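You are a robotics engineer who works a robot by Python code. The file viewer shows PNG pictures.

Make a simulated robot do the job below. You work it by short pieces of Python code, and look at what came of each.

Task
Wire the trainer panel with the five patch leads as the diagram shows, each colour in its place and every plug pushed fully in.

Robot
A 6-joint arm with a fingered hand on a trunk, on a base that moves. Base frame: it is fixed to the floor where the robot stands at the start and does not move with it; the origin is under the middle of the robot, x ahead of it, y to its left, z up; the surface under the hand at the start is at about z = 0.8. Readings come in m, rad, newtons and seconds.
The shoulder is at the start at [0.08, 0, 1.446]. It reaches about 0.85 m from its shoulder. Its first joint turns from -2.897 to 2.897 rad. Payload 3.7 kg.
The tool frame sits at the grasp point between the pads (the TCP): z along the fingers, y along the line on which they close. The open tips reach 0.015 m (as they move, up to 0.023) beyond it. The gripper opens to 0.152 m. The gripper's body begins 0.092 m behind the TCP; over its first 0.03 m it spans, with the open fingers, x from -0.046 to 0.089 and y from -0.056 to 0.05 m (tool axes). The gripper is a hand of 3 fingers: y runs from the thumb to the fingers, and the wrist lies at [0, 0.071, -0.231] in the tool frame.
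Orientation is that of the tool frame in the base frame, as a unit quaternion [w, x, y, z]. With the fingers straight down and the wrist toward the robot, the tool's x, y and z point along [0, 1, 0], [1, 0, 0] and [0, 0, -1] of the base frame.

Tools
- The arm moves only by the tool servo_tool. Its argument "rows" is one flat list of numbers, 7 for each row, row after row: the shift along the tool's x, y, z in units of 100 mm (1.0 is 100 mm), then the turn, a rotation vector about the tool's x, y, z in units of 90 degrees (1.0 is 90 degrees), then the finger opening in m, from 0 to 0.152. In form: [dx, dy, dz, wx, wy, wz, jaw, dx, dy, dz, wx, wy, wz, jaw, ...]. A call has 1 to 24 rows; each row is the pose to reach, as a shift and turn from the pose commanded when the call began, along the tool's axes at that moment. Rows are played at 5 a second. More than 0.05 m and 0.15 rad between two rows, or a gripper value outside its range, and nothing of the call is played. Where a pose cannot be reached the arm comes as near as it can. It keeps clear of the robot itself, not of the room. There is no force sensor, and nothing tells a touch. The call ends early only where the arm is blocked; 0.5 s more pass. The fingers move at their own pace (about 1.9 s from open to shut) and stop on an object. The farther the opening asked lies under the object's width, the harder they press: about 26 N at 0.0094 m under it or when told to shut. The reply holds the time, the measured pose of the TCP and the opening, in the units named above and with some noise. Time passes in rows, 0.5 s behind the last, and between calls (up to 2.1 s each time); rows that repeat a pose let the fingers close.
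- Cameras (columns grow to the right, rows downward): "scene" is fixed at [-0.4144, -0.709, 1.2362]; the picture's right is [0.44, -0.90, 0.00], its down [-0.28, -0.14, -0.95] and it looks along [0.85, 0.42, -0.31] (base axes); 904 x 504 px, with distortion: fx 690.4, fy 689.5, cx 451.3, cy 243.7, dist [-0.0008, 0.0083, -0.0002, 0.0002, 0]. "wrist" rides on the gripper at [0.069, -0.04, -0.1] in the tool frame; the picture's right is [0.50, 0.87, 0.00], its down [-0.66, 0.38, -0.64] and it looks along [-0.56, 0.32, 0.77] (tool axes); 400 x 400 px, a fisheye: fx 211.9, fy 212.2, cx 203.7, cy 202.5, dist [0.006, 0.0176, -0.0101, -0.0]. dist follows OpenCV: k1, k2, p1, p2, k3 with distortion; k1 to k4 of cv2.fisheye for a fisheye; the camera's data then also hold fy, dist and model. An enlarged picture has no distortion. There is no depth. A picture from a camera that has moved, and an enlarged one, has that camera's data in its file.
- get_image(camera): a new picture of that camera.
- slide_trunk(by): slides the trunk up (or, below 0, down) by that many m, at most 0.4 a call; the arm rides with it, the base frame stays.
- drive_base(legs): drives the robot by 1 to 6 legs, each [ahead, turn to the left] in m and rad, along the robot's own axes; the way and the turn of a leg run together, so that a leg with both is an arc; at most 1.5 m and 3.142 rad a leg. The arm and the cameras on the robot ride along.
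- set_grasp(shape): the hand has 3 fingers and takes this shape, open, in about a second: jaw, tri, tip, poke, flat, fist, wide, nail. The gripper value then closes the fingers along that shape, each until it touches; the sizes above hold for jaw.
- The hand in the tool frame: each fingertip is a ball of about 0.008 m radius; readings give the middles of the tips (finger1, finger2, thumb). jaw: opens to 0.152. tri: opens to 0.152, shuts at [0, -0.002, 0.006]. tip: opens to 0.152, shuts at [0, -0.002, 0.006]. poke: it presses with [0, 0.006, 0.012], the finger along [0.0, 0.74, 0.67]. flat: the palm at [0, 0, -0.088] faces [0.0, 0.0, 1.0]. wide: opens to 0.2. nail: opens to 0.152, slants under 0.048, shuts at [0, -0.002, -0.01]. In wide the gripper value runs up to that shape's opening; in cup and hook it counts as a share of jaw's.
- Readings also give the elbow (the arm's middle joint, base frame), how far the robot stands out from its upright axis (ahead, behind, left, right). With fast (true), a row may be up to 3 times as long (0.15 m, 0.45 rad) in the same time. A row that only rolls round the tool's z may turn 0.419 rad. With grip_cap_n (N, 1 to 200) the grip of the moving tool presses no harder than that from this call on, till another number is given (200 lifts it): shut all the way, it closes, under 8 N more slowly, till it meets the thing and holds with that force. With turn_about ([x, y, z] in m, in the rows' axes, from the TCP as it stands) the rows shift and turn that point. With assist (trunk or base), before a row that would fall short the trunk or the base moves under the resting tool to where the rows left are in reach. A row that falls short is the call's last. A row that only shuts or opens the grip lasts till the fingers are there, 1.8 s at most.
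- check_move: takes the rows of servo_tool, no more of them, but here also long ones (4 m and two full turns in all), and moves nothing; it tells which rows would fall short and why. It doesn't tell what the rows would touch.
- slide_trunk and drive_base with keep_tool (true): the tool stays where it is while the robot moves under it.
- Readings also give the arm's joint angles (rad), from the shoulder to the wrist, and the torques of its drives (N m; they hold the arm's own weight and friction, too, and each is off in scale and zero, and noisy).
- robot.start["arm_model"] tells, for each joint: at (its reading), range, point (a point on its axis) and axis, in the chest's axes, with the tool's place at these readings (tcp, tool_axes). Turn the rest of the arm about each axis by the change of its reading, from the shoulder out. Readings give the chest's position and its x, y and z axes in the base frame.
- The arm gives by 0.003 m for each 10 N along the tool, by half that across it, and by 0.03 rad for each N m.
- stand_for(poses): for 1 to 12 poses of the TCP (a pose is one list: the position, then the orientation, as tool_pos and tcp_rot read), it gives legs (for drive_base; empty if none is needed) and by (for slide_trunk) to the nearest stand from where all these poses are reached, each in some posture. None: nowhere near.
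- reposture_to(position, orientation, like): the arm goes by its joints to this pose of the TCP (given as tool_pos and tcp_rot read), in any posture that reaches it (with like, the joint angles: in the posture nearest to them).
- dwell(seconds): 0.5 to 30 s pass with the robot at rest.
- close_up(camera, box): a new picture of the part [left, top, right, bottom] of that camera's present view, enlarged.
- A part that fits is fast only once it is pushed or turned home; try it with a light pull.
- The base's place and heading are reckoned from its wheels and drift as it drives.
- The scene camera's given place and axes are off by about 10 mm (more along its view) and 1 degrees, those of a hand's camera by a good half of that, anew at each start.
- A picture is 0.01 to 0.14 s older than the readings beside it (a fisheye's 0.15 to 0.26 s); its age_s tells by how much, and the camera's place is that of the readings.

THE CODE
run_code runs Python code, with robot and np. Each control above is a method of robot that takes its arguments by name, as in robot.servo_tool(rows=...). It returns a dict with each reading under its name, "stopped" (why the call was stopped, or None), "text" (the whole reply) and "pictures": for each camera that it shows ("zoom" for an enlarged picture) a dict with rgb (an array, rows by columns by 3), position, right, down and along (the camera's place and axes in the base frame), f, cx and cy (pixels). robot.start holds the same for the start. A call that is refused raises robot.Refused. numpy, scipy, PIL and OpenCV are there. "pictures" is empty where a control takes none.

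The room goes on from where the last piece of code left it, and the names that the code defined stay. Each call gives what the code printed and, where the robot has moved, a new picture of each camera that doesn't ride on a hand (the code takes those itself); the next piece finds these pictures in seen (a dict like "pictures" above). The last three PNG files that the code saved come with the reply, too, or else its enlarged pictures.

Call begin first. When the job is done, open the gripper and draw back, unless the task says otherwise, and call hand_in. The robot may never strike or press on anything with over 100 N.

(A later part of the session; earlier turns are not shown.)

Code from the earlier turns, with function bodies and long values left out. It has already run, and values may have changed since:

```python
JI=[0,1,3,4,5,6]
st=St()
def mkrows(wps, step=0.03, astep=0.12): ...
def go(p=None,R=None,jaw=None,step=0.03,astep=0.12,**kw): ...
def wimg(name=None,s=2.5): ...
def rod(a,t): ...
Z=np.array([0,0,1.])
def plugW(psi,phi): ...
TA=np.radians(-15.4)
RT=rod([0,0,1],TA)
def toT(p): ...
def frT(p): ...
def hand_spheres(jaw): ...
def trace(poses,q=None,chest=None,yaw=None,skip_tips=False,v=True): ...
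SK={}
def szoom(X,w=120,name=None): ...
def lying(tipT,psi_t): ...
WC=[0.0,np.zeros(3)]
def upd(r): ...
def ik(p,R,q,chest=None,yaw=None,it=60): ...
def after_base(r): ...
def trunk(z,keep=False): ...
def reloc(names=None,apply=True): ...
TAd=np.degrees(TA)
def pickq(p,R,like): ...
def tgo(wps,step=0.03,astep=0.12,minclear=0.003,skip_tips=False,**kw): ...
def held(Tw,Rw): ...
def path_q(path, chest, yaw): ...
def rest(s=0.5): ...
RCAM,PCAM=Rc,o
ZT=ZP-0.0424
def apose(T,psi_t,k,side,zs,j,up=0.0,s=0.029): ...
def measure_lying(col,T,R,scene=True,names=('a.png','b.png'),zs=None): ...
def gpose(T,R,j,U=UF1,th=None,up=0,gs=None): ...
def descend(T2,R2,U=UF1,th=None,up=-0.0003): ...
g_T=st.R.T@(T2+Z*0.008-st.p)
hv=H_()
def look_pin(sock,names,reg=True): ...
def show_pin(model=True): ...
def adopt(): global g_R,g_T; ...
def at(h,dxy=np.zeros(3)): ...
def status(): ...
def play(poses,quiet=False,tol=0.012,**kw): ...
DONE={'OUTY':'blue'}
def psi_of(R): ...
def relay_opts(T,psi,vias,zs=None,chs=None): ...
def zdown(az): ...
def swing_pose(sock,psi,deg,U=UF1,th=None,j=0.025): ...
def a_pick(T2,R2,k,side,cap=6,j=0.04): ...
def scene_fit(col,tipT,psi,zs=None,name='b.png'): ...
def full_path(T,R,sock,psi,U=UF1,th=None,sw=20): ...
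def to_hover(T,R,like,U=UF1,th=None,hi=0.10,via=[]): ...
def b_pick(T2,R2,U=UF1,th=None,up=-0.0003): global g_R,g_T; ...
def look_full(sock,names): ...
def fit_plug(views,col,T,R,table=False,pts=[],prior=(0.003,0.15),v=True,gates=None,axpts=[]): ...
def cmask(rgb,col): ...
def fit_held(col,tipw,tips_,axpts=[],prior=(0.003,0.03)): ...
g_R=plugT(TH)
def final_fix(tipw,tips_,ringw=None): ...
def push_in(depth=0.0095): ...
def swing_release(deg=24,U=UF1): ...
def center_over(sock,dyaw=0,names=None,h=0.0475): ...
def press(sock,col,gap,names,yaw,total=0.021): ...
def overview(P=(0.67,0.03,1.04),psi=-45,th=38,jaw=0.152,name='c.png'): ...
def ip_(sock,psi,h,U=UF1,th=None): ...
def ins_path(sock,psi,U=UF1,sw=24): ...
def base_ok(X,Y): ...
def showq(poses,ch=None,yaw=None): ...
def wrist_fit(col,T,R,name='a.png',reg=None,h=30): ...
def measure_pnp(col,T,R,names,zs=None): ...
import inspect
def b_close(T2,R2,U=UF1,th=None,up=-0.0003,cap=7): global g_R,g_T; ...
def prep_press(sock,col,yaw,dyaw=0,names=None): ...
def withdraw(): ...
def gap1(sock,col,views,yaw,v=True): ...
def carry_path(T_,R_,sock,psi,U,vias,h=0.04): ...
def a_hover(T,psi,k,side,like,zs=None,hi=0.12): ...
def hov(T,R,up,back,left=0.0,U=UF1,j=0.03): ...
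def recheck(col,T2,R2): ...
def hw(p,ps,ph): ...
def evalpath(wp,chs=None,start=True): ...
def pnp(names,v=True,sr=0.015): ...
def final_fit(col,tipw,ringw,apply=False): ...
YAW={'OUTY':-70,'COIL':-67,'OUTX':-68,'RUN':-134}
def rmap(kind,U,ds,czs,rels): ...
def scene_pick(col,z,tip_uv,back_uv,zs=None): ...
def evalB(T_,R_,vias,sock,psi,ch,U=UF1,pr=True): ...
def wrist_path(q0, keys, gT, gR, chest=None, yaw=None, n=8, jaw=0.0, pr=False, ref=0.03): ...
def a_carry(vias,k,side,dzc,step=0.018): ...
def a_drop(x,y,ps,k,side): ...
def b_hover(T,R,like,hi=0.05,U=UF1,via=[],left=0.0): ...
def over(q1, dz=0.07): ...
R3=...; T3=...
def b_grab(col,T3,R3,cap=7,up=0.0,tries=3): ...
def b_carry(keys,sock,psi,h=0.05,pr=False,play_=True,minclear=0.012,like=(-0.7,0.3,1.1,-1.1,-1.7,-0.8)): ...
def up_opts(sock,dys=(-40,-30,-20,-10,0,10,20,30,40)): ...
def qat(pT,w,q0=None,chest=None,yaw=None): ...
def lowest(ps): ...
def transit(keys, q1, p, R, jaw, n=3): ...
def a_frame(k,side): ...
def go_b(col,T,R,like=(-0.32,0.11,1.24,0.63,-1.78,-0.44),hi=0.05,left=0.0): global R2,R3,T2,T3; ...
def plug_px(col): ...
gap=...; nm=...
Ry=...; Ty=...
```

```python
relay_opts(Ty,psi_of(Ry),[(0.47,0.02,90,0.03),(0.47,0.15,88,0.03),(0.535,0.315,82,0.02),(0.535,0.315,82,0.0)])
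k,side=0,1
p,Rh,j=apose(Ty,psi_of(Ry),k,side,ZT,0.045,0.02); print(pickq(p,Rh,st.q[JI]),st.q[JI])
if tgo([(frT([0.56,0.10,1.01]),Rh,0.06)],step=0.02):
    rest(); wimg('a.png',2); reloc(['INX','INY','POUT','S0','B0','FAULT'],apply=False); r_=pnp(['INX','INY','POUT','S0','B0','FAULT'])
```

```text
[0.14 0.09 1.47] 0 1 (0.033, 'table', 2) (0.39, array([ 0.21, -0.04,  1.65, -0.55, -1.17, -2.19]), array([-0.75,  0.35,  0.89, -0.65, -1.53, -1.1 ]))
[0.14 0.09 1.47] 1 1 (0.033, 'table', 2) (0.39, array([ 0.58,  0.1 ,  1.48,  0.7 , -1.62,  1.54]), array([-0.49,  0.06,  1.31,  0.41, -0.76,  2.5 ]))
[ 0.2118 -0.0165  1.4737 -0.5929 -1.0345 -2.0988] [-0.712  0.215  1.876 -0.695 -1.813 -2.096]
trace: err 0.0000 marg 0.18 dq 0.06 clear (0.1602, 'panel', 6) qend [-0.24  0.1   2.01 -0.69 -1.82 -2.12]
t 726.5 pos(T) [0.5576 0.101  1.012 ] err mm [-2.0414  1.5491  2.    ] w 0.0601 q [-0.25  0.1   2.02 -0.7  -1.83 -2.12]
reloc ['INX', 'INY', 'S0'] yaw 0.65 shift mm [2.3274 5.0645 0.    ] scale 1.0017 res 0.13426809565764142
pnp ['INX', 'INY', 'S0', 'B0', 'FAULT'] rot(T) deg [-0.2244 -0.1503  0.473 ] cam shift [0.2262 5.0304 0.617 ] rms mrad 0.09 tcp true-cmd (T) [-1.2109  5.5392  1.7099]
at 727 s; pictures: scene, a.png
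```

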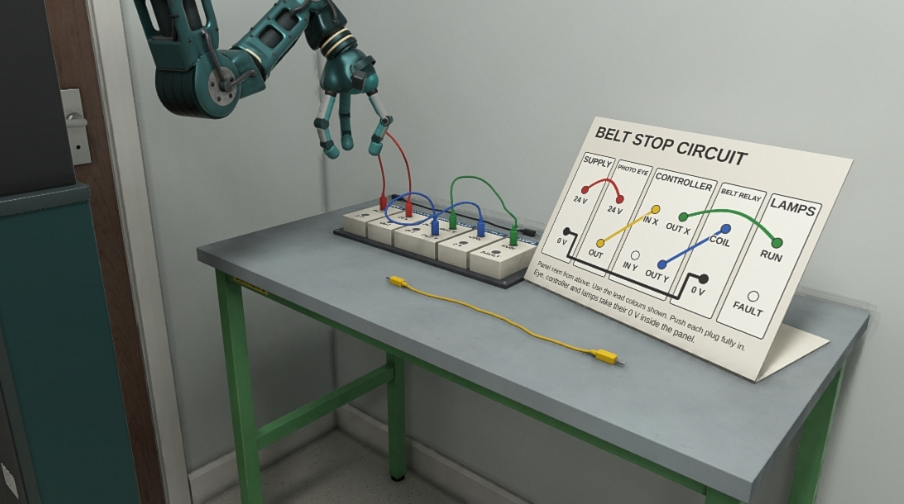

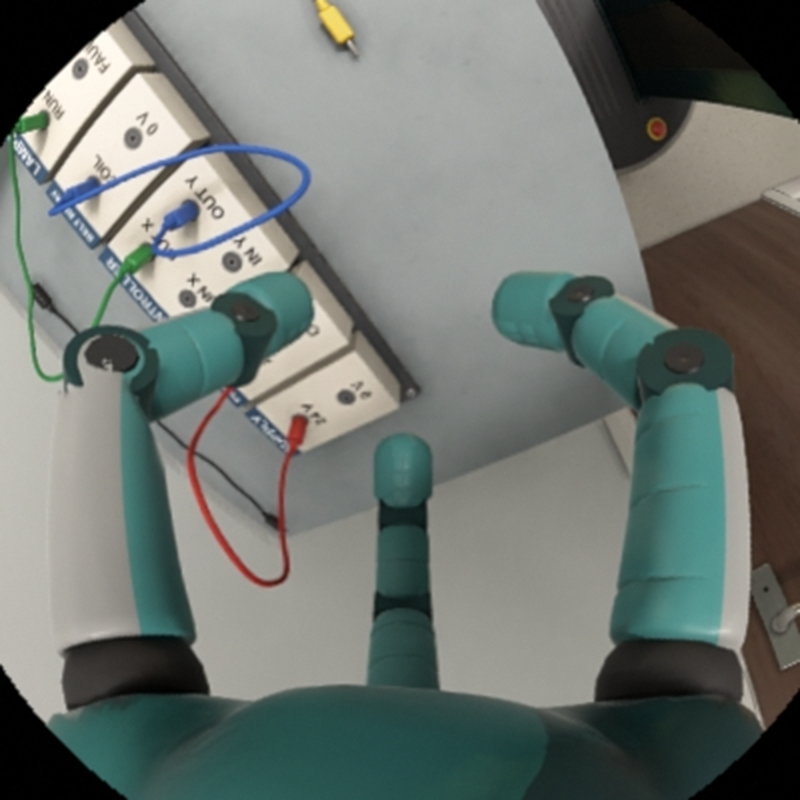

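```python
def apply_drift(yaw_deg,shiftT,about):
    R=rod(Z,np.radians(yaw_deg)); t=about+frT(np.r_[shiftT,0])-R@about
    WC[0]+=np.radians(yaw_deg); WC[1]=R@WC[1]+t; st.p=R@st.p+t; st.R=R@st.R; upd(st.r)
apply_drift(0.5,(0.3,5.0e0*0+0.0) if False else (0.0003,0.005),st.p+st.R@PCAM); print(toT(st.base),np.degrees(st.yaw-TA))
r_=pnp(['INX','INY','POUT','S0','B0','FAULT'])
p,Rh,j=apose(Ty,psi_of(Ry),k,side,ZT,0.04,0.02)
if tgo([(frT([0.515,-0.04,0.99]),Rh,0.04),(p+Z*0.05+frT([-0.012,-0.008,0]),Rh,0.04),(p,Rh,0.04)],step=0.015):
    T2,R2=measure_lying('yellow',Ty,Ry); wimg('c.png',2)
```

```text
[0.1395 0.0933 0.    ] -0.40587831570990635
pnp ['INX', 'INY', 'S0', 'B0'] rot(T) deg [-0.14   -0.1515  0.027 ] cam shift [-0.0312 -0.6104  0.5634] rms mrad 0.03 tcp true-cmd (T) [-0.9859 -0.2601  1.7476]
trace: err 0.0000 marg 0.21 dq 0.07 clear (0.022, 'table', 0) qend [ 0.22 -0.02  1.48 -0.59 -1.04 -2.11]
t 731.8 pos(T) [ 0.5339 -0.0329  0.8368] err mm [0.4336 0.5154 1.3046] w 0.0391 q [ 0.22 -0.02  1.48 -0.59 -1.04 -2.11]
fit n [108] rms mm 0.35 tip(T) [ 0.5306 -0.0042  0.8055] psi_t 88.4 a(T) [0.0286 0.9996 0.    ]
hand off right/up mm [ 2.2124 -0.4088] n 142 rms 0.39
hand true-minus-read (T) mm [ 2.0034 -1.1141 -0.6657] left over [-0.327   0.3358  0.    ]
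fit n [153] rms mm 0.17 tip(T) [ 0.5286 -0.0034  0.8062] psi_t 89.0 a(T) [0.0168 0.9999 0.    ]
axis z in command terms 0.8057
at 732 s; pictures: scene, b.png, a.png, c.png
```

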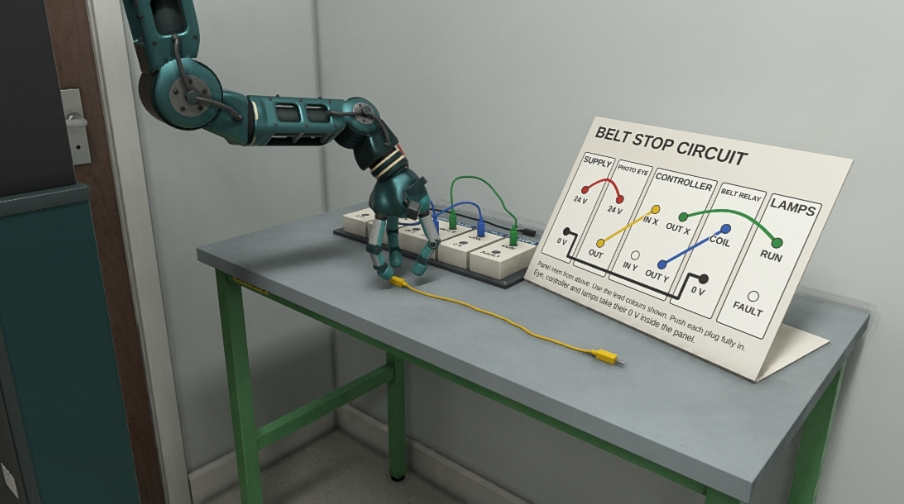

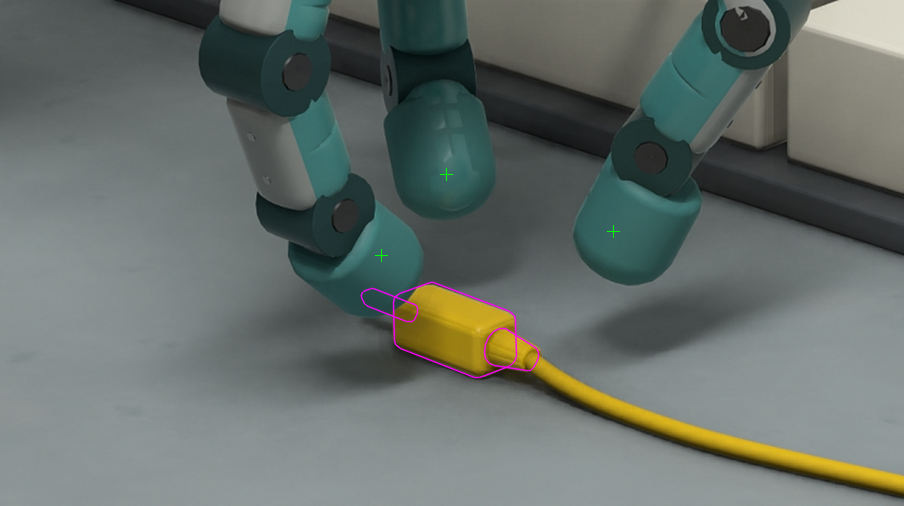

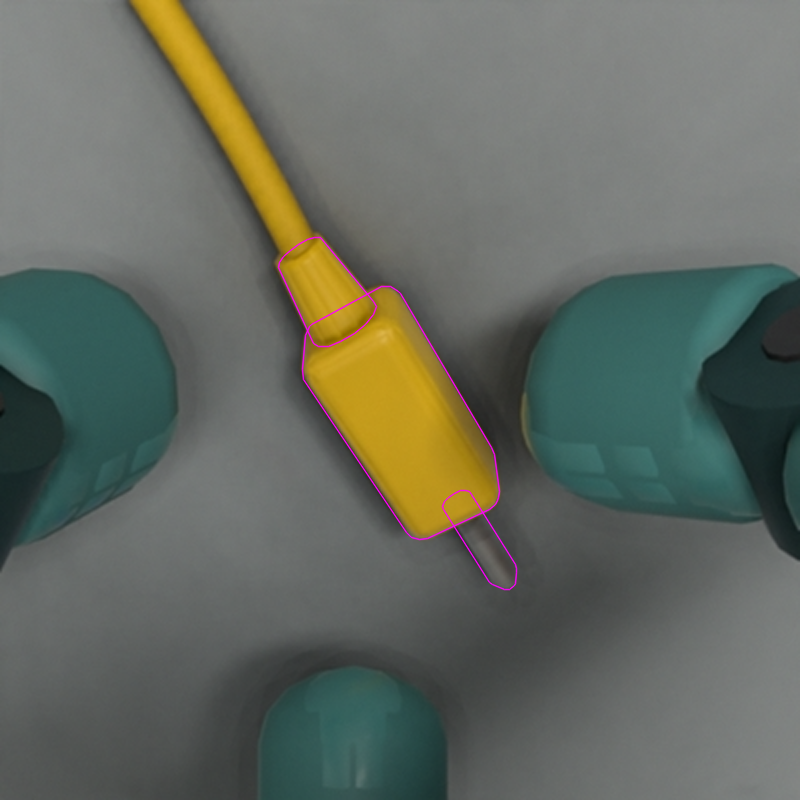

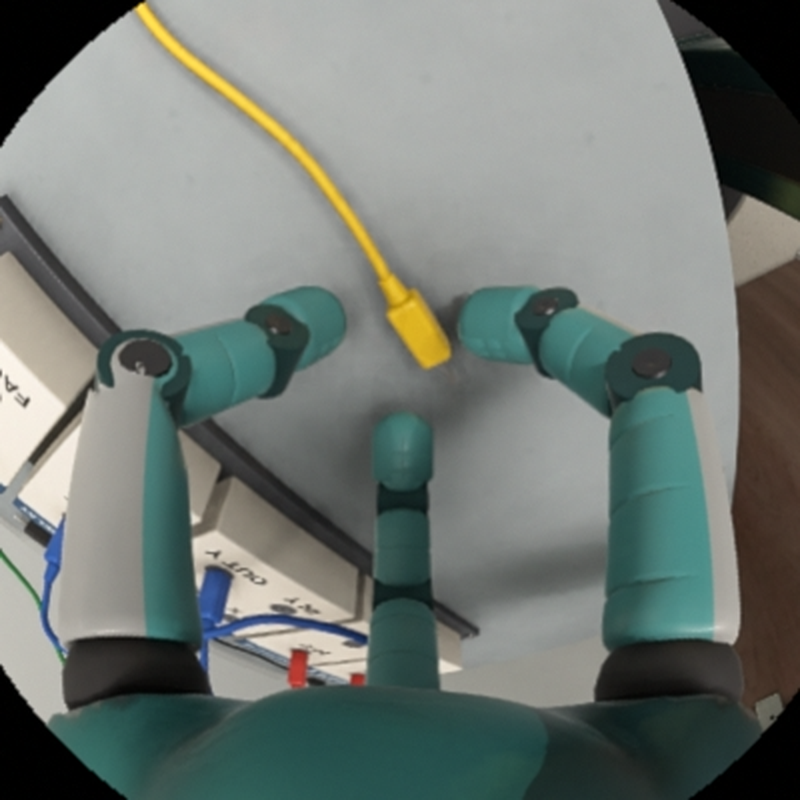

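```python
dzc=a_pick(T2,R2,k,side); print(dzc)
if st.r['width']>0.008:
    if a_carry([(0.48,0.01,90,0.03),(0.47,0.08,90,0.03),(0.475,0.17,86,0.03),(0.535,0.315,80,0.015)],k,side,dzc):
        status(); szoom(st.p,110,'c.png')
        if a_drop(0.535,0.315,80,k,side): Ty,Ry=wrist_fit('yellow',*lying((0.535,0.315),80))
```

```text
w 0.0153 [ 16.8  10.    6.2  -9.    4.8   4.   -0.5 -11.6   6. ]
w 0.0143 [15.9  8.3  6.3 -9.   4.8  4.  -0.2 -9.6  4.1]
0.00022068190773527618
trace: err 0.0000 marg 0.37 dq 0.10 clear (0.0482, 'table', 2) qend [-0.74  0.32  1.   -0.64 -1.62 -1.12]
t 741.1 pos(T) [0.5329 0.2863 0.8333] err mm [-0.8286  0.8044  2.5839] w 0.0142 q [-0.74  0.32  1.01 -0.64 -1.62 -1.13]
   meas-cmd [-0.8286  0.8044  2.5839] tips [15.9  8.3  6.3 -9.   4.8  4.  -0.2 -9.6  4.1] tq [-0.1, 8.83, 0.01, 3.39, -0.58, -0.13, -0.05]
hand off right/up mm [-0.5882  2.0178] n 71 rms 0.35
dz -1.9
trace: err 0.0002 marg 0.41 dq 0.05 clear (0.0321, 'table', 2) qend [-0.74  0.35  0.89 -0.64 -1.55 -1.07]
t 742.6 pos(T) [0.5332 0.2853 0.8162] err mm [-0.8215 -0.1956  1.6303] w 0.0142 q [-0.74  0.35  0.9  -0.64 -1.55 -1.07]
t 746.0 pos(T) [0.5339 0.2852 0.8545] err mm [-0.1194 -0.4906 -0.0697] w 0.0602 q [-0.74  0.3   1.14 -0.64 -1.71 -1.19]
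fit n [269] rms mm 0.18 tip(T) [0.5277 0.3178 0.8055] psi_t 90.2 a(T) [-0.0031  1.      0.    ]
at 746 s; pictures: scene, c.png, a.png
```

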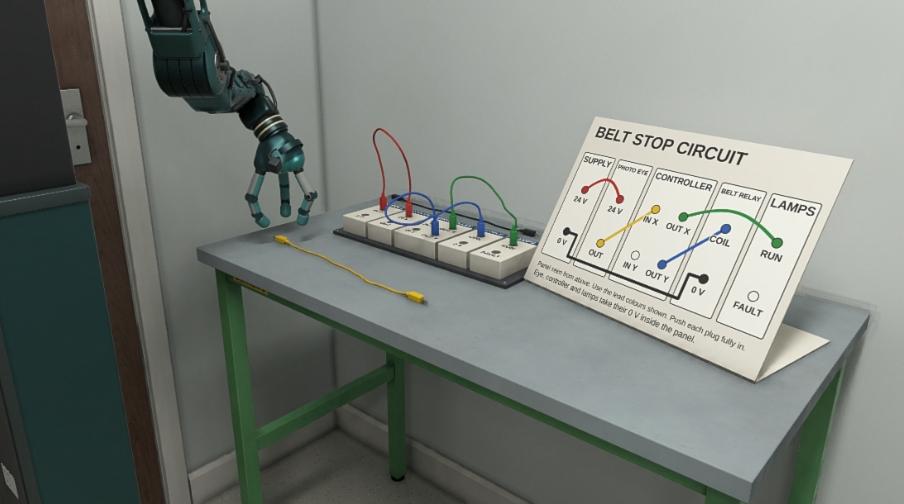

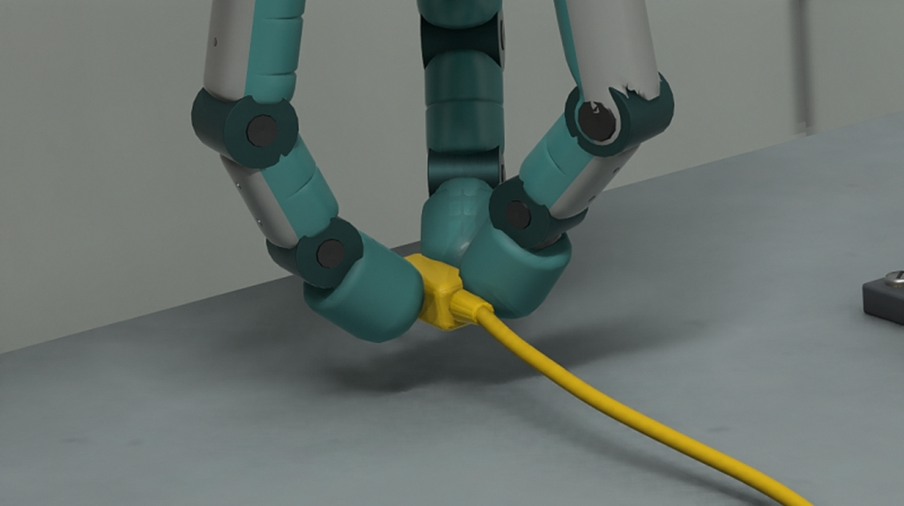

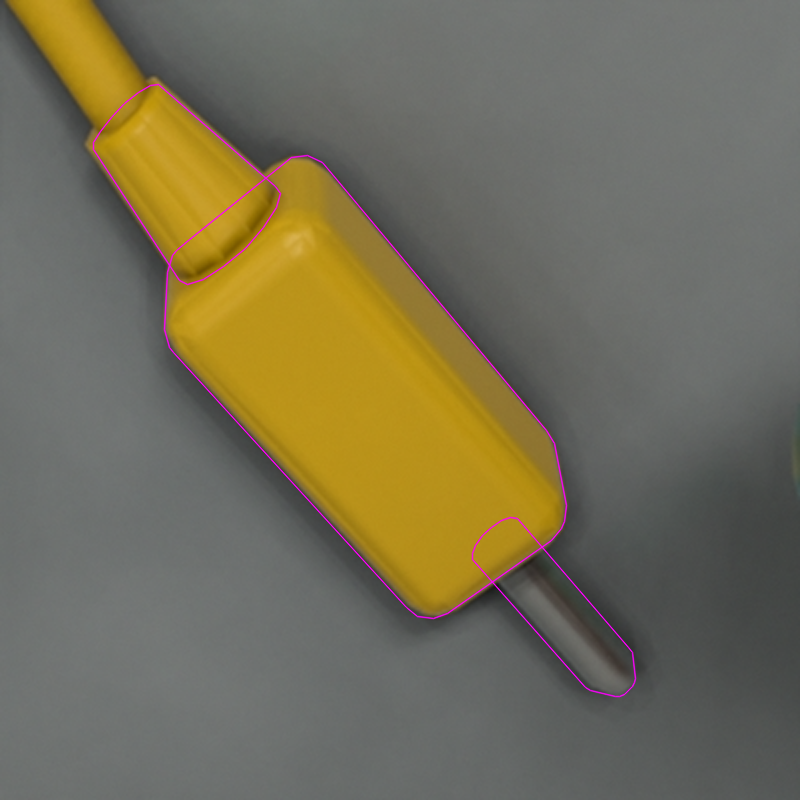

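```python
def best(pth,ch,yaw=None):
    r=[(round(float(m),2),np.round(Q[0],2),np.round(Q[-1],2)) for m,dq,Q in path_q(pth,ch,st.yaw if yaw is None else yaw) if Q[0][4]<0 and dq<1]
    return max(r,key=lambda x:x[0]) if r else None
by=toT(st.chest)[1]
for bx in (0.14,0.18,0.215):
    for cz in (1.44,1.475):
        ch=frT([bx,by,cz]); print(bx,cz,'pick',best([hov(Ty,Ry,0.035,0.022),gpose(Ty,Ry,0.0)],ch))
        for psi in (132,138): print('     INX',psi,best(ins_path('INX',psi)[1:],ch))
```

```text
0.14 1.44 pick (0.06, array([-0.04,  0.26,  1.08,  0.47, -1.95, -0.74]), array([-0.09,  0.35,  0.79,  0.47, -1.74, -0.79]))
     INX 132 None
     INX 138 (0.24, array([-0.33,  0.45,  0.93, -1.13, -1.62, -0.72]), array([-0.18,  0.64,  0.66, -0.83, -1.52, -0.97]))
0.14 1.475 pick None
     INX 132 None
     INX 138 None
0.18 1.44 pick (0.01, array([-0.05,  0.13,  1.27,  0.49, -1.99, -0.7 ]), array([-0.1 ,  0.19,  1.04,  0.49, -1.81, -0.74]))
     INX 132 (0.24, array([-0.37,  0.38,  1.05, -1.11, -1.77, -0.7 ]), array([-0.2 ,  0.5 ,  0.92, -0.8 , -1.69, -0.97]))
     INX 138 (0.32, array([-0.36,  0.31,  1.17, -1.13, -1.69, -0.79]), array([-0.2 ,  0.45,  1.01, -0.82, -1.64, -1.07]))
0.18 1.475 pick (0.16, array([-0.05,  0.17,  1.06,  0.46, -1.85, -0.78]), array([-0.1 ,  0.28,  0.74,  0.47, -1.63, -0.84]))
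     INX 132 None
     INX 138 (0.26, array([-0.36,  0.35,  0.96, -1.12, -1.62, -0.64]), array([-0.2 ,  0.51,  0.78, -0.82, -1.52, -0.94]))
0.215 1.44 pick (-0.01, array([-0.05,  0.02,  1.41,  0.49, -2.01, -0.69]), array([-0.11,  0.07,  1.19,  0.5 , -1.84, -0.71]))
     INX 132 (0.18, array([-0.4 ,  0.26,  1.23, -1.11, -1.83, -0.75]), array([-0.22,  0.37,  1.15, -0.81, -1.77, -1.03]))
     INX 138 (0.27, array([-0.4 ,  0.2 ,  1.33, -1.14, -1.74, -0.82]), array([-0.22,  0.32,  1.22, -0.83, -1.71, -1.12]))
0.215 1.475 pick (0.12, array([-0.05,  0.06,  1.22,  0.47, -1.88, -0.76]), array([-0.11,  0.14,  0.95,  0.48, -1.68, -0.8 ]))
     INX 132 (0.25, array([-0.4 ,  0.3 ,  1.04, -1.08, -1.76, -0.6 ]), array([-0.22,  0.4 ,  0.95, -0.79, -1.66, -0.91]))
     INX 138 (0.33, array([-0.4 ,  0.23,  1.15, -1.12, -1.68, -0.68]), array([-0.22,  0.35,  1.03, -0.82, -1.61, -1.01]))
at 746 s; pictures: none, as the robot has not moved
```

```python
go(st.p+Z*0.015,quiet=True); after_base(robot.drive_base(legs=[[0.065,0.0]],keep_tool=True))
def go_b(col,T,R,like=(-0.32,0.11,1.24,0.63,-1.78,-0.44),hi=0.05,left=0.0,mid=None,up=-0.0005):
    global T2,R2,T3,R3
    p,Rh,j=hov(T,R,hi,0.022,left); q1=pickq(p,Rh,like)
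    if q1 is None: print('no ik'); return False
    mid=[((toT(st.p)+toT(p))/2+[-0.005,0,0.025],0.5)] if mid is None else mid; ps=transit(mid,q1,p,Rh,0.03)
    if not(ps and play(ps) and tgo([hov(T,R,0.022,0.025,left)],step=0.015)): return False
    T2,R2=measure_lying(col,T,R,names=('c.png','d.png'))
    if not descend(T2,R2,up=up): return False
    T3,R3=recheck(col,T2,R2); return True
ok=go_b('yellow',Ty,Ry,like=(-0.05,0.06,1.22,0.47,-1.88,-0.76),hi=0.04)
```

```text
base(T) [0.2119 0.0955 0.    ] yaw_t -0.7 chest z 1.4712 tcp(T) [0.5353 0.2847 0.8715] stopped None
trace: err 0.0001 marg 0.09 dq 0.09 clear (0.0417, 'table', 12) qend [-0.05  0.07  1.24  0.47 -1.91 -0.75]
rows 19 lowest points [[0.54, 0.26, 0.86], [0.54, 0.26, 0.86], [0.53, 0.26, 0.86], [0.52, 0.26, 0.86], [0.52, 0.26, 0.87], [0.52, 0.26, 0.86], [0.51, 0.26, 0.85], [0.51, 0.26, 0.85], [0.51, 0.26, 0.84], [0.55, 0.26, 0.84]]
t 753.1 pos(T) [0.5285 0.2658 0.8596] err mm [ 0.5682 -0.5059 -2.3515] w 0.0279 q [-0.05  0.08  1.22  0.47 -1.9  -0.75]
trace: err 0.0000 marg 0.13 dq 0.06 clear (0.0237, 'table', 6) qend [-0.04  0.1   1.13  0.45 -1.84 -0.79]
t 753.9 pos(T) [0.5271 0.2625 0.844 ] err mm [-0.924  -0.4275  0.0485] w 0.0279 q [-0.04  0.1   1.12  0.45 -1.83 -0.8 ]
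fit n [65] rms mm 0.31 tip(T) [0.5305 0.3201 0.8055] psi_t 89.9 a(T) [0.0023 1.     0.    ]
hand off right/up mm [-0.2066 -2.1527] n 92 rms 0.23
hand true-minus-read (T) mm [ 2.1287  3.4121 -3.4909] left over [-0.29    0.4444  0.    ]
fit n [215] rms mm 0.27 tip(T) [0.5292 0.3164 0.809 ] psi_t 88.9 a(T) [0.0185 0.9998 0.    ]
axis z in command terms 0.8092
trace: err 0.0002 marg 0.18 dq 0.04 clear (0.0169, 'table', 8) qend [-0.12  0.14  0.99  0.5  -1.71 -0.76]
t 756.1 pos(T) [0.53   0.2856 0.824 ] err mm [ 0.3754 -1.2202 -0.3189] w 0.0252 q [-0.12  0.14  0.98  0.5  -1.71 -0.76]
plug moved (along,left) mm -0.27294361001562534 1.3952990512089873 deg 2.0653731337127113
   meas-cmd [ 0.4754 -1.2194 -0.1189] tips [ 19.4  10.    5.8 -18.4  10.6   6.2  -0.6 -21.1   7.1] tq [0.32, 6.57, 0.1, 2.99, 0.75, -0.34, -0.18]
at 757 s; pictures: scene, c.png, a.png, b.png
```

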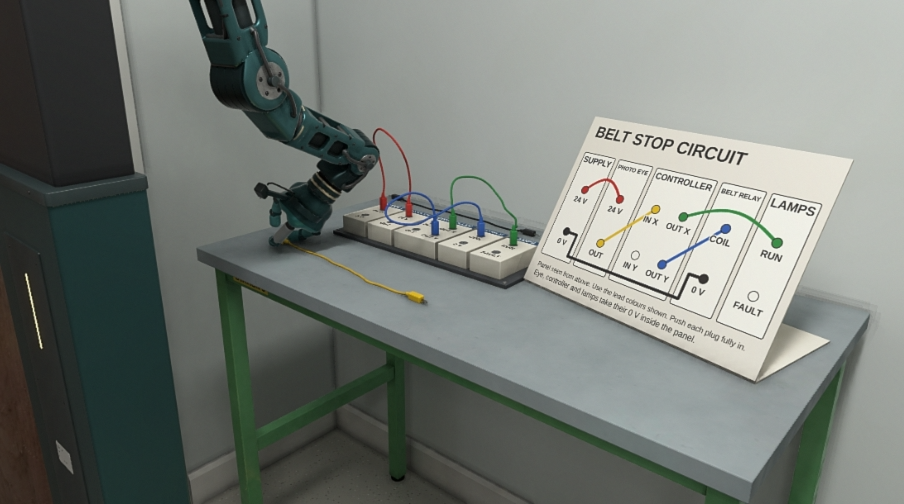

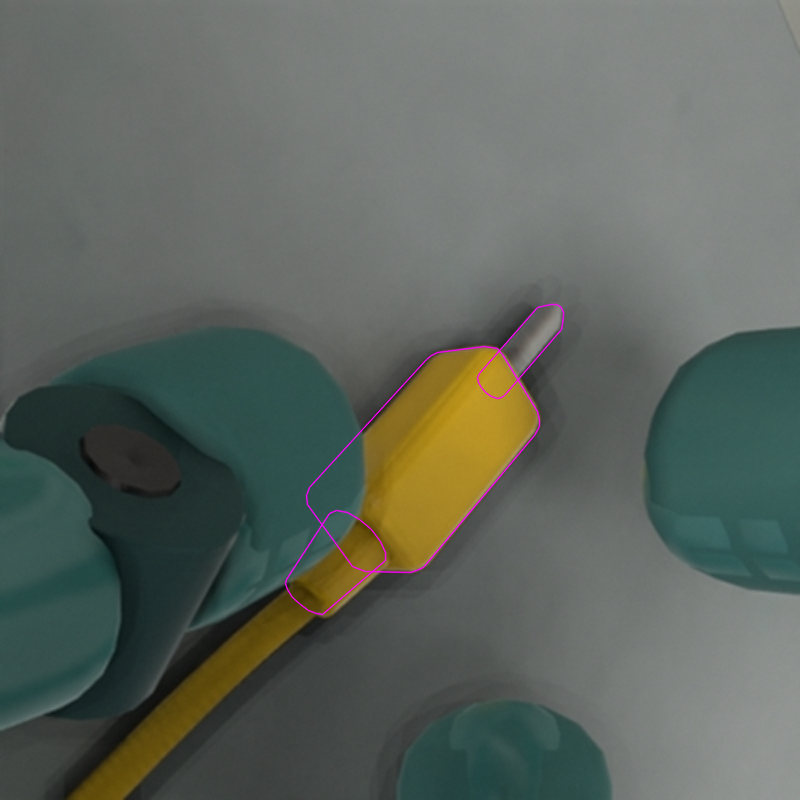

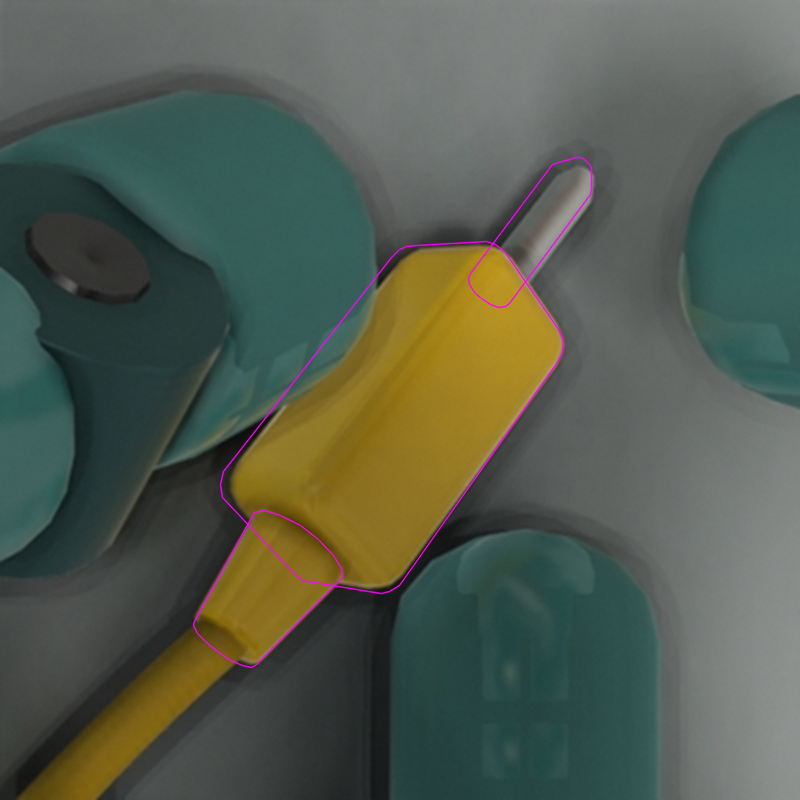

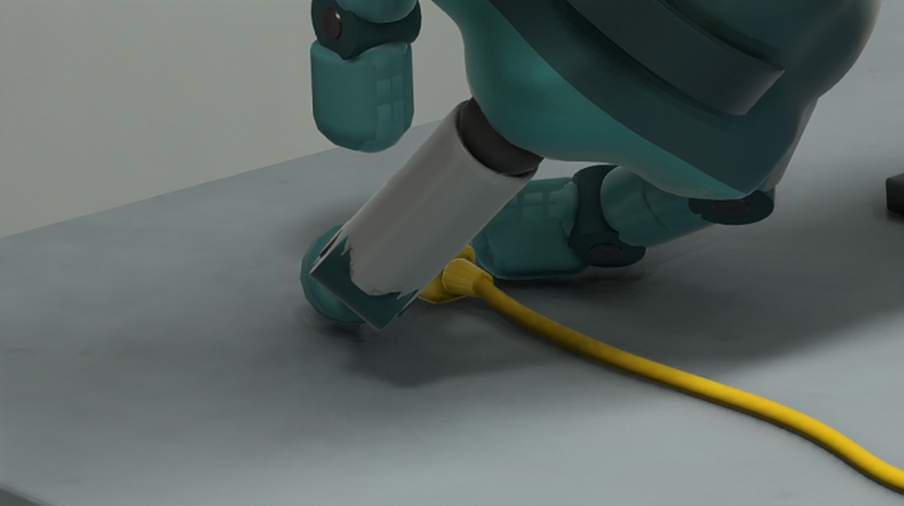

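```python
T2=T2-Z*0.0012; go(*gpose(T2,R2,0.026,up=-0.0003),quiet=True); T3,R3=recheck('yellow',T2,R2)
import shutil; shutil.copy('a.png','c.png')
ok=b_grab('yellow',T3,R3,up=-0.0003); print(ok)
```

```text
plug moved (along,left) mm 0.5607946875081646 0.46298053951594087 deg 1.6868989078011083
   meas-cmd [ 0.3654  0.1798 -0.1189] tips [ 19.4  10.    5.8 -18.4  10.6   6.2  -1.1 -21.2   6.2] tq [0.08, 7.49, 0.57, 2.96, 0.82, -0.3, -0.11]
tips [ 10.1   6.5   4.2 -12.7   6.9   4.9  -0.8 -14.5   4.9]
t 760.2 pos(T) [0.5307 0.286  0.8201] err mm [ 2.0382  0.3119 -0.5594] w 0.0169 q [-0.12  0.16  0.93  0.48 -1.7  -0.79]
tips [  9.9   4.8   3.8 -12.7   6.9   4.9  -0.8 -14.5   4.9]
  r3 5.8 tips [  4.8   3.2   0.  -12.7   6.9   4.9   0.1 -14.2   5.7]
side distance 0.02469190150636439
   meas-cmd [1.1396 0.1055 0.2406] tips [  4.8   3.2   0.  -12.7   6.9   4.9   0.1 -14.2   5.7] tq [0.27, 7.61, 0.38, 2.6, 0.9, -0.38, -0.27]
True
at 763 s; pictures: scene, c.png, a.png, b.png
```

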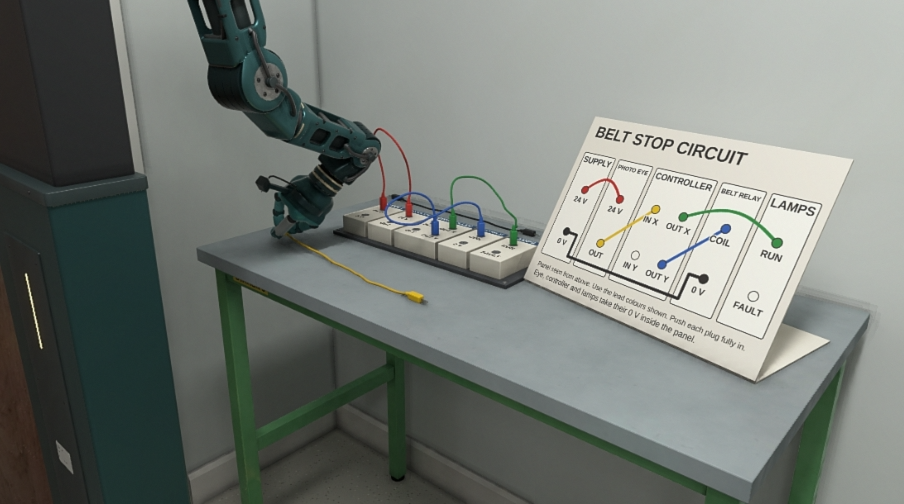

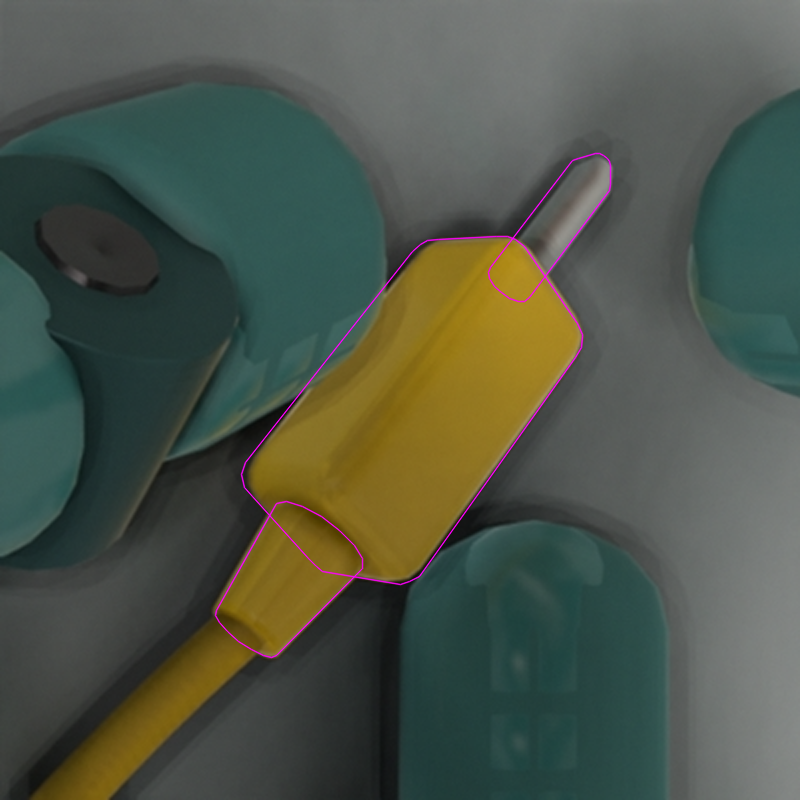

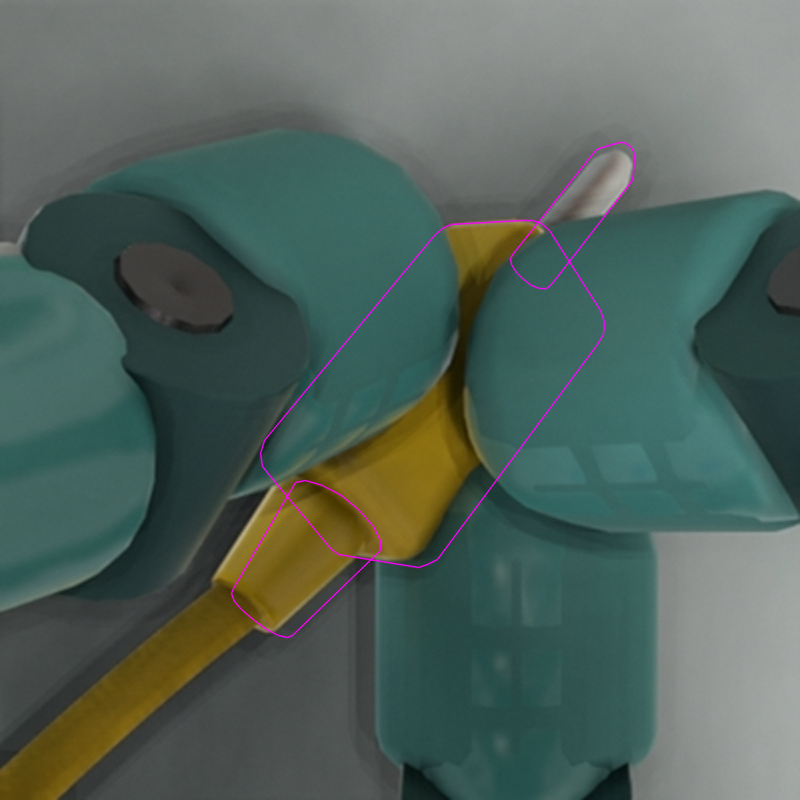

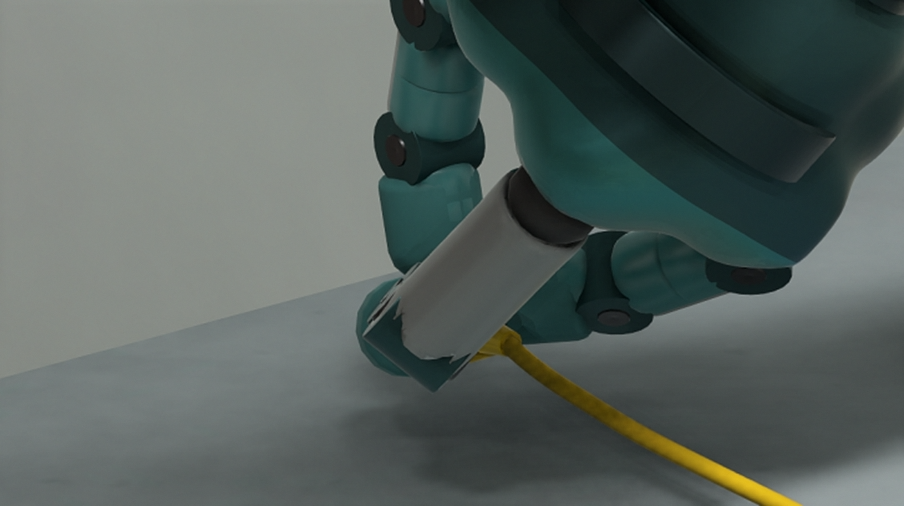

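```python
def poly(P,n=6):
    P=np.array(P,float); return np.vstack([P[i]+(P[i+1]-P[i])*t for i in range(len(P)-1) for t in np.linspace(0,1,n)])@RT.T
CORDS={'red':poly([(0.723,0.132,0.845),(0.723,0.132,0.88),(0.735,0.135,0.96),(0.735,0.17,1.02),(0.73,0.21,1.03),(0.72,0.225,0.99),(0.7225,0.205,0.88),(0.7225,0.205,0.845)]),
 'blue':poly([(0.674,0.015,0.845),(0.674,0.015,0.88),(0.655,0.022,0.92),(0.61,0.038,0.93),(0.56,0.045,0.91),(0.55,0.035,0.89),(0.59,0.005,0.885),(0.65,-0.03,0.91),(0.70,-0.048,0.915),(0.7246,-0.0525,0.88),(0.7246,-0.0525,0.845)]),
 'green':poly([(0.724,0.0156,0.845),(0.724,0.0156,0.88),(0.74,0.03,0.94),(0.79,0.03,0.96),(0.81,-0.03,0.94),(0.78,-0.1,0.89),(0.725,-0.126,0.878)])}
def cord_clear(ps,chest=None):
    q=st.q[JI]; res={k:(9,) for k in CORDS}
    for n,(p,R,j) in enumerate(ps):
        q,e,P=ik(p,R,q); C,r=hand_spheres(j); W=C@R.T+p; ex=np.array([P[2]+(P[4]-P[2])*t for t in (0.33,0.5,.66,0.83)]); W=np.vstack([W,ex]); r=np.r_[r,0.06,0.055,0.055,0.055]
        for k_,c in CORDS.items():
            D=np.linalg.norm(W[:,None]-c[None],axis=2)-r[:,None]; i,m=np.unravel_index(D.argmin(),D.shape)
            if D[i,m]<res[k_][0]: res[k_]=(round(float(D[i,m]),3),'row',n,'sphere',int(i),np.round(toT(c[m]),2).tolist())
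    for k_ in res: print('  ',k_,res[k_])
def b_plan(keys,sock,psi,h=0.05,pr=False,like=(-0.7,0.3,1.1,-1.1,-1.7,-0.8)):
    hv.Rv=plugW(psi+TAd,90); pe=held(SK[sock]+Z*h,hv.Rv); qe=pickq(pe[0],pe[1],like)
    q0,e,P=ik(st.p,st.R,st.q[JI]); K=[(pt,q0[3:]+(qe[3:]-q0[3:])*w if np.isscalar(w) else w) for pt,w in keys]+[(toT(SK[sock]+Z*(h+0.03)),qe[3:])]
    out,Q=wrist_path(q0,K,g_T,g_R,pr=pr); out.append(pe); me,mm,dj,w,q=trace(out); print('rows',len(out)); cord_clear(out+[held(SK[sock]-Z*0.008,hv.Rv)])
    return out if me<0.003 and w[0]>0.012 and dj<0.3 else None
out=b_plan([((0.535,0.27,0.86),0.1),((0.56,0.21,0.925),0.5),((0.65,0.125,0.94),0.9)],'INX',135,h=0.04,pr=True,like=(-0.4,0.3,1.04,-1.08,-1.76,-0.6))
```

```text
[0.53 0.28 0.85] err 0.000 [-0.15 -0.03  1.43  0.39 -1.77 -0.75] a [-0.06  1.   -0.08] n [-0.23  0.06  0.97] (0.0432, 'table', 12)
   [0.53 0.27 0.86] err 0.000 [-0.17 -0.09  1.58  0.33 -1.77 -0.75] a [-0.07  0.99 -0.13] n [-0.32  0.1   0.94] (0.0559, 'table', 12)
   [0.54 0.26 0.87] err 0.000 [-0.23 -0.15  1.74  0.18 -1.77 -0.74] a [-0.1   0.96 -0.26] n [-0.45  0.19  0.87] (0.0692, 'table', 12)
   [0.55 0.22 0.91] err 0.000 [-0.41 -0.24  2.   -0.17 -1.76 -0.73] a [-0.1   0.83 -0.55] n [-0.7   0.34  0.63] (0.0966, 'panel', 6)
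   [0.56 0.21 0.92] err 0.000 [-0.48 -0.27  2.07 -0.31 -1.75 -0.72] a [-0.07  0.76 -0.64] n [-0.76  0.37  0.53] (0.104, 'panel', 12)
   [0.59 0.18 0.93] err 0.000 [-0.53 -0.23  2.02 -0.52 -1.75 -0.71] a [ 0.01  0.63 -0.77] n [-0.8   0.46  0.37] (0.0897, 'panel', 12)
   [0.64 0.13 0.94] err 0.000 [-0.57 -0.13  1.83 -0.88 -1.74 -0.69] a [ 0.12  0.34 -0.93] n [-0.82  0.57  0.1 ] (0.0822, 'panel', 0)
   [0.65 0.12 0.94] err 0.000 [-0.57 -0.1   1.77 -0.95 -1.73 -0.69] a [ 0.14  0.27 -0.95] n [-0.82  0.58  0.05] (0.0828, 'panel', 0)
   [0.69 0.09 0.93] err 0.000 [-0.48  0.06  1.51 -1.03 -1.73 -0.69] a [ 0.11  0.15 -0.98] n [-0.76  0.65  0.01] (0.068, 'panel', 0)
   [0.72 0.06 0.91] err 0.000 [-0.4   0.28  1.12 -1.11 -1.73 -0.68] a [-0. -0. -1.] n [-0.71  0.71  0.  ] (0.0537, 'panel', 0)
trace: err 0.0002 marg 0.23 dq 0.12 clear (0.0264, 'table', 12) qend [-0.4   0.28  1.12 -1.11 -1.73 -0.68]
rows 35
   red (0.012, 'row', 35, 'sphere', 10, [0.73, 0.13, 0.93])
   blue (0.028, 'row', 35, 'sphere', 19, [0.59, 0.04, 0.92])
   green (0.035, 'row', 33, 'sphere', 12, [0.73, 0.02, 0.92])
at 763 s; pictures: none, as the robot has not moved
```

```python
if out and play(out):
    rest(); szoom(frT([0.66,0.05,0.9]),260,'c.png')
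    tgo([held(SK['INX']+Z*0.016,hv.Rv)],step=0.008); rest(); status()
    NM=['INX','INY','POUT','S0','B0','FAULT']; look_full('INX',NM); show_pin(True)
```

```text
t 771.1 pos(T) [0.7143 0.0728 0.9135] err mm [-0.2625  0.1346 -0.7369] w 0.0151 q [-0.4   0.28  1.12 -1.11 -1.74 -0.68]
trace: err 0.0002 marg 0.29 dq 0.04 clear (0.0297, 'panel', 0) qend [-0.4   0.31  0.97 -1.1  -1.68 -0.58]
t 773.1 pos(T) [0.714  0.0739 0.8891] err mm [-0.271   1.3346 -1.1369] w 0.0151 q [-0.4   0.31  0.97 -1.09 -1.68 -0.58]
   meas-cmd [-0.171   1.3353 -1.2369] tips [  4.8   3.2   0.  -12.7   6.9   4.9   0.1 -14.2   5.7] tq [0.7, 9.25, 0.39, 3.3, -1.23, -0.19, -0.09]
pnp ['INX', 'INY', 'POUT', 'B0'] rot(T) deg [-0.0975 -0.2233  0.0102] cam shift [-0.9479 -0.2023 -0.9139] rms mrad 0.18 tcp true-cmd (T) [-0.6421  0.2242 -0.5108]
at 774 s; pictures: scene, c.png, a.png, b.png
```

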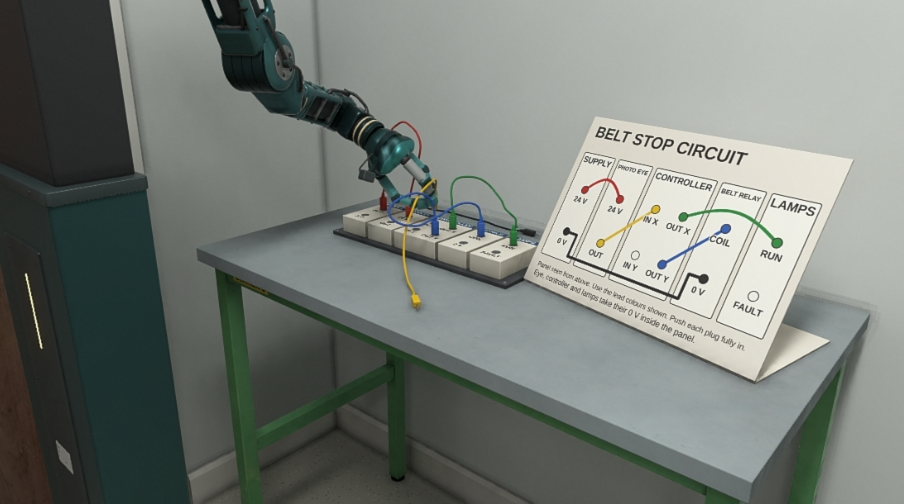

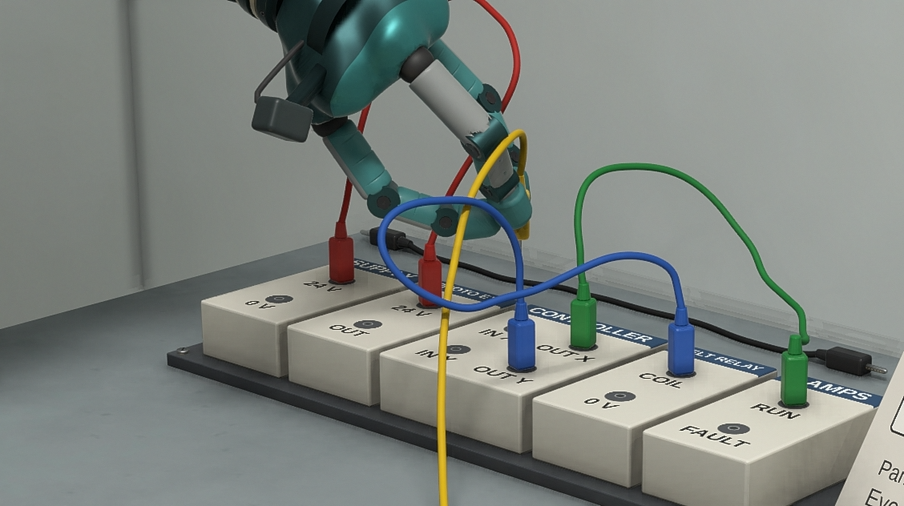

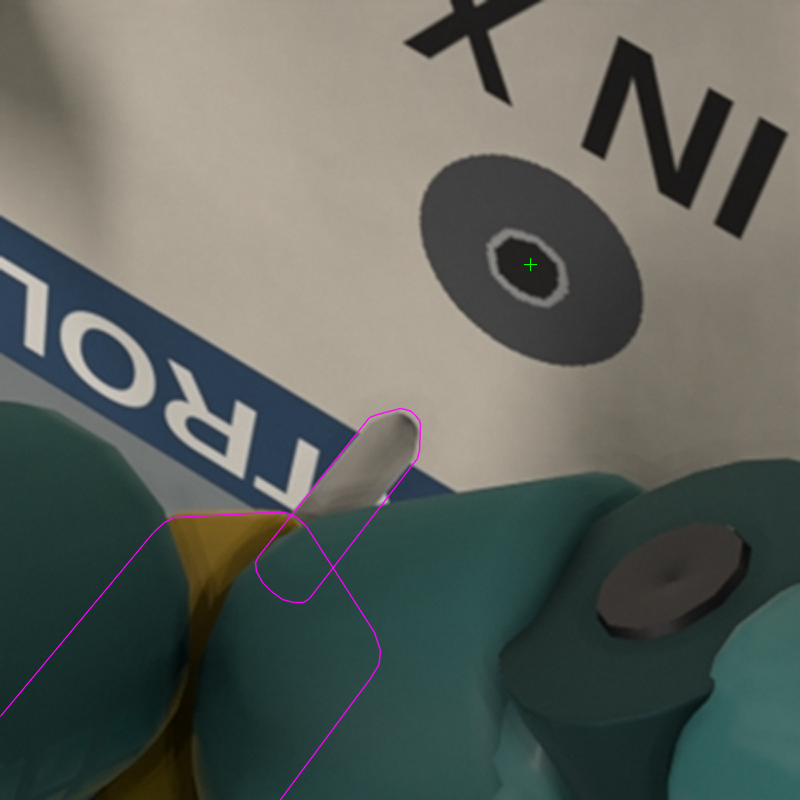

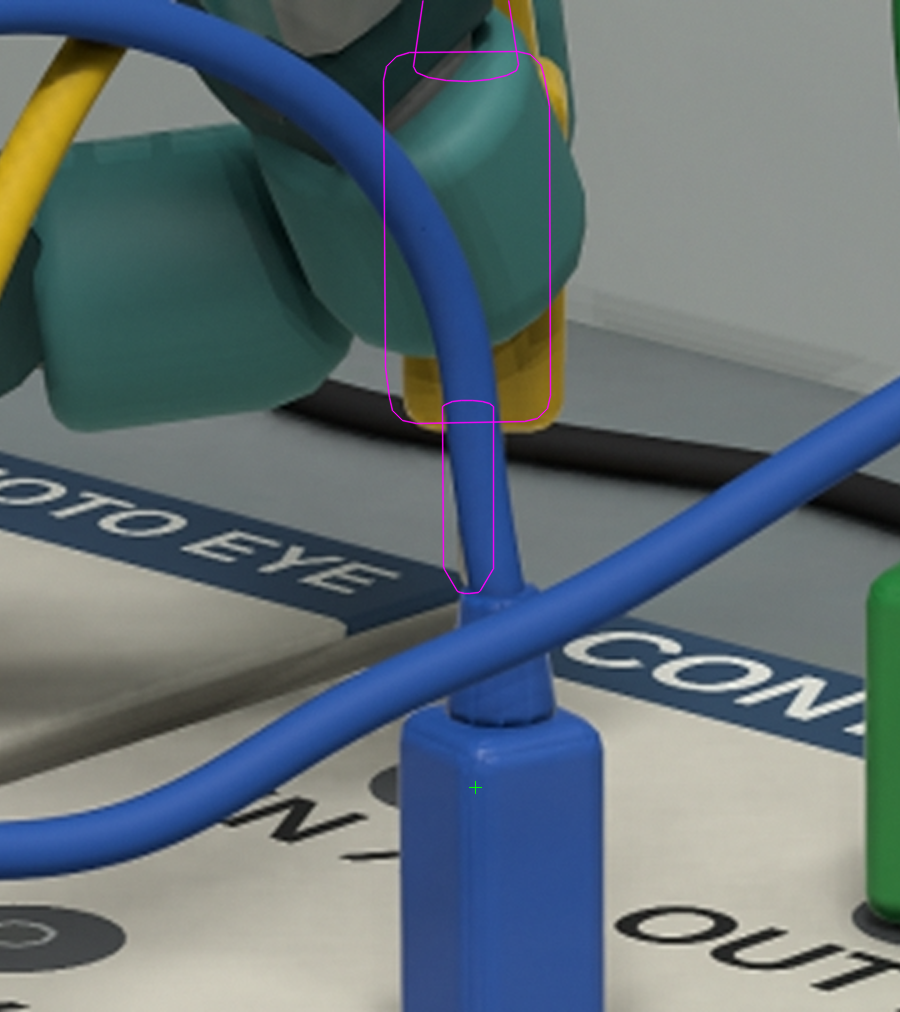

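```python
if fit_held('yellow',(408,421),(484,603)):
    show_pin(True); shutil.copy('b.png','d.png')
    adopt(); play(mkrows([at(0.006),at(0.002)],0.002,0.02)); look_pin('INX',NM); show_pin()
```

```text
tip-socket (T) mm [ 1.0376 -0.1026 14.3039] miss [0.13 0.13]
fit n [57, 41, 54, 31] rms mm 0.25 tip(T) [0.7244 0.0637 0.8567] psi_t 75.2 a(T) [ 0.0076  0.0289 -0.9996]
fit tip-socket (T) [ 0.8383 -0.0009 14.8412] axis(T) [ 0.0076  0.0289 -0.9996] turn in hand deg [ 2.8715 -1.1657 -1.3433]
anchor shift(T) mm [-0.6421  0.2242 -0.5108] deg [-0.1815 -0.225  -0.0404]
t 776.1 pos(T) [0.7149 0.0752 0.8763] err mm [ 1.7955  0.8836 -0.3838] w 0.0151 q [-0.42  0.37  0.8  -1.1  -1.66 -0.48]
pnp ['INY', 'B0'] rot(T) deg [-0.0566  0.0085  0.0678] cam shift [-0.4943 -0.4688 -0.3655] rms mrad 0.07 tcp true-cmd (T) [ 0.2736 -0.0186 -0.307 ]
at 777 s; pictures: scene, d.png, a.png, b.png
```

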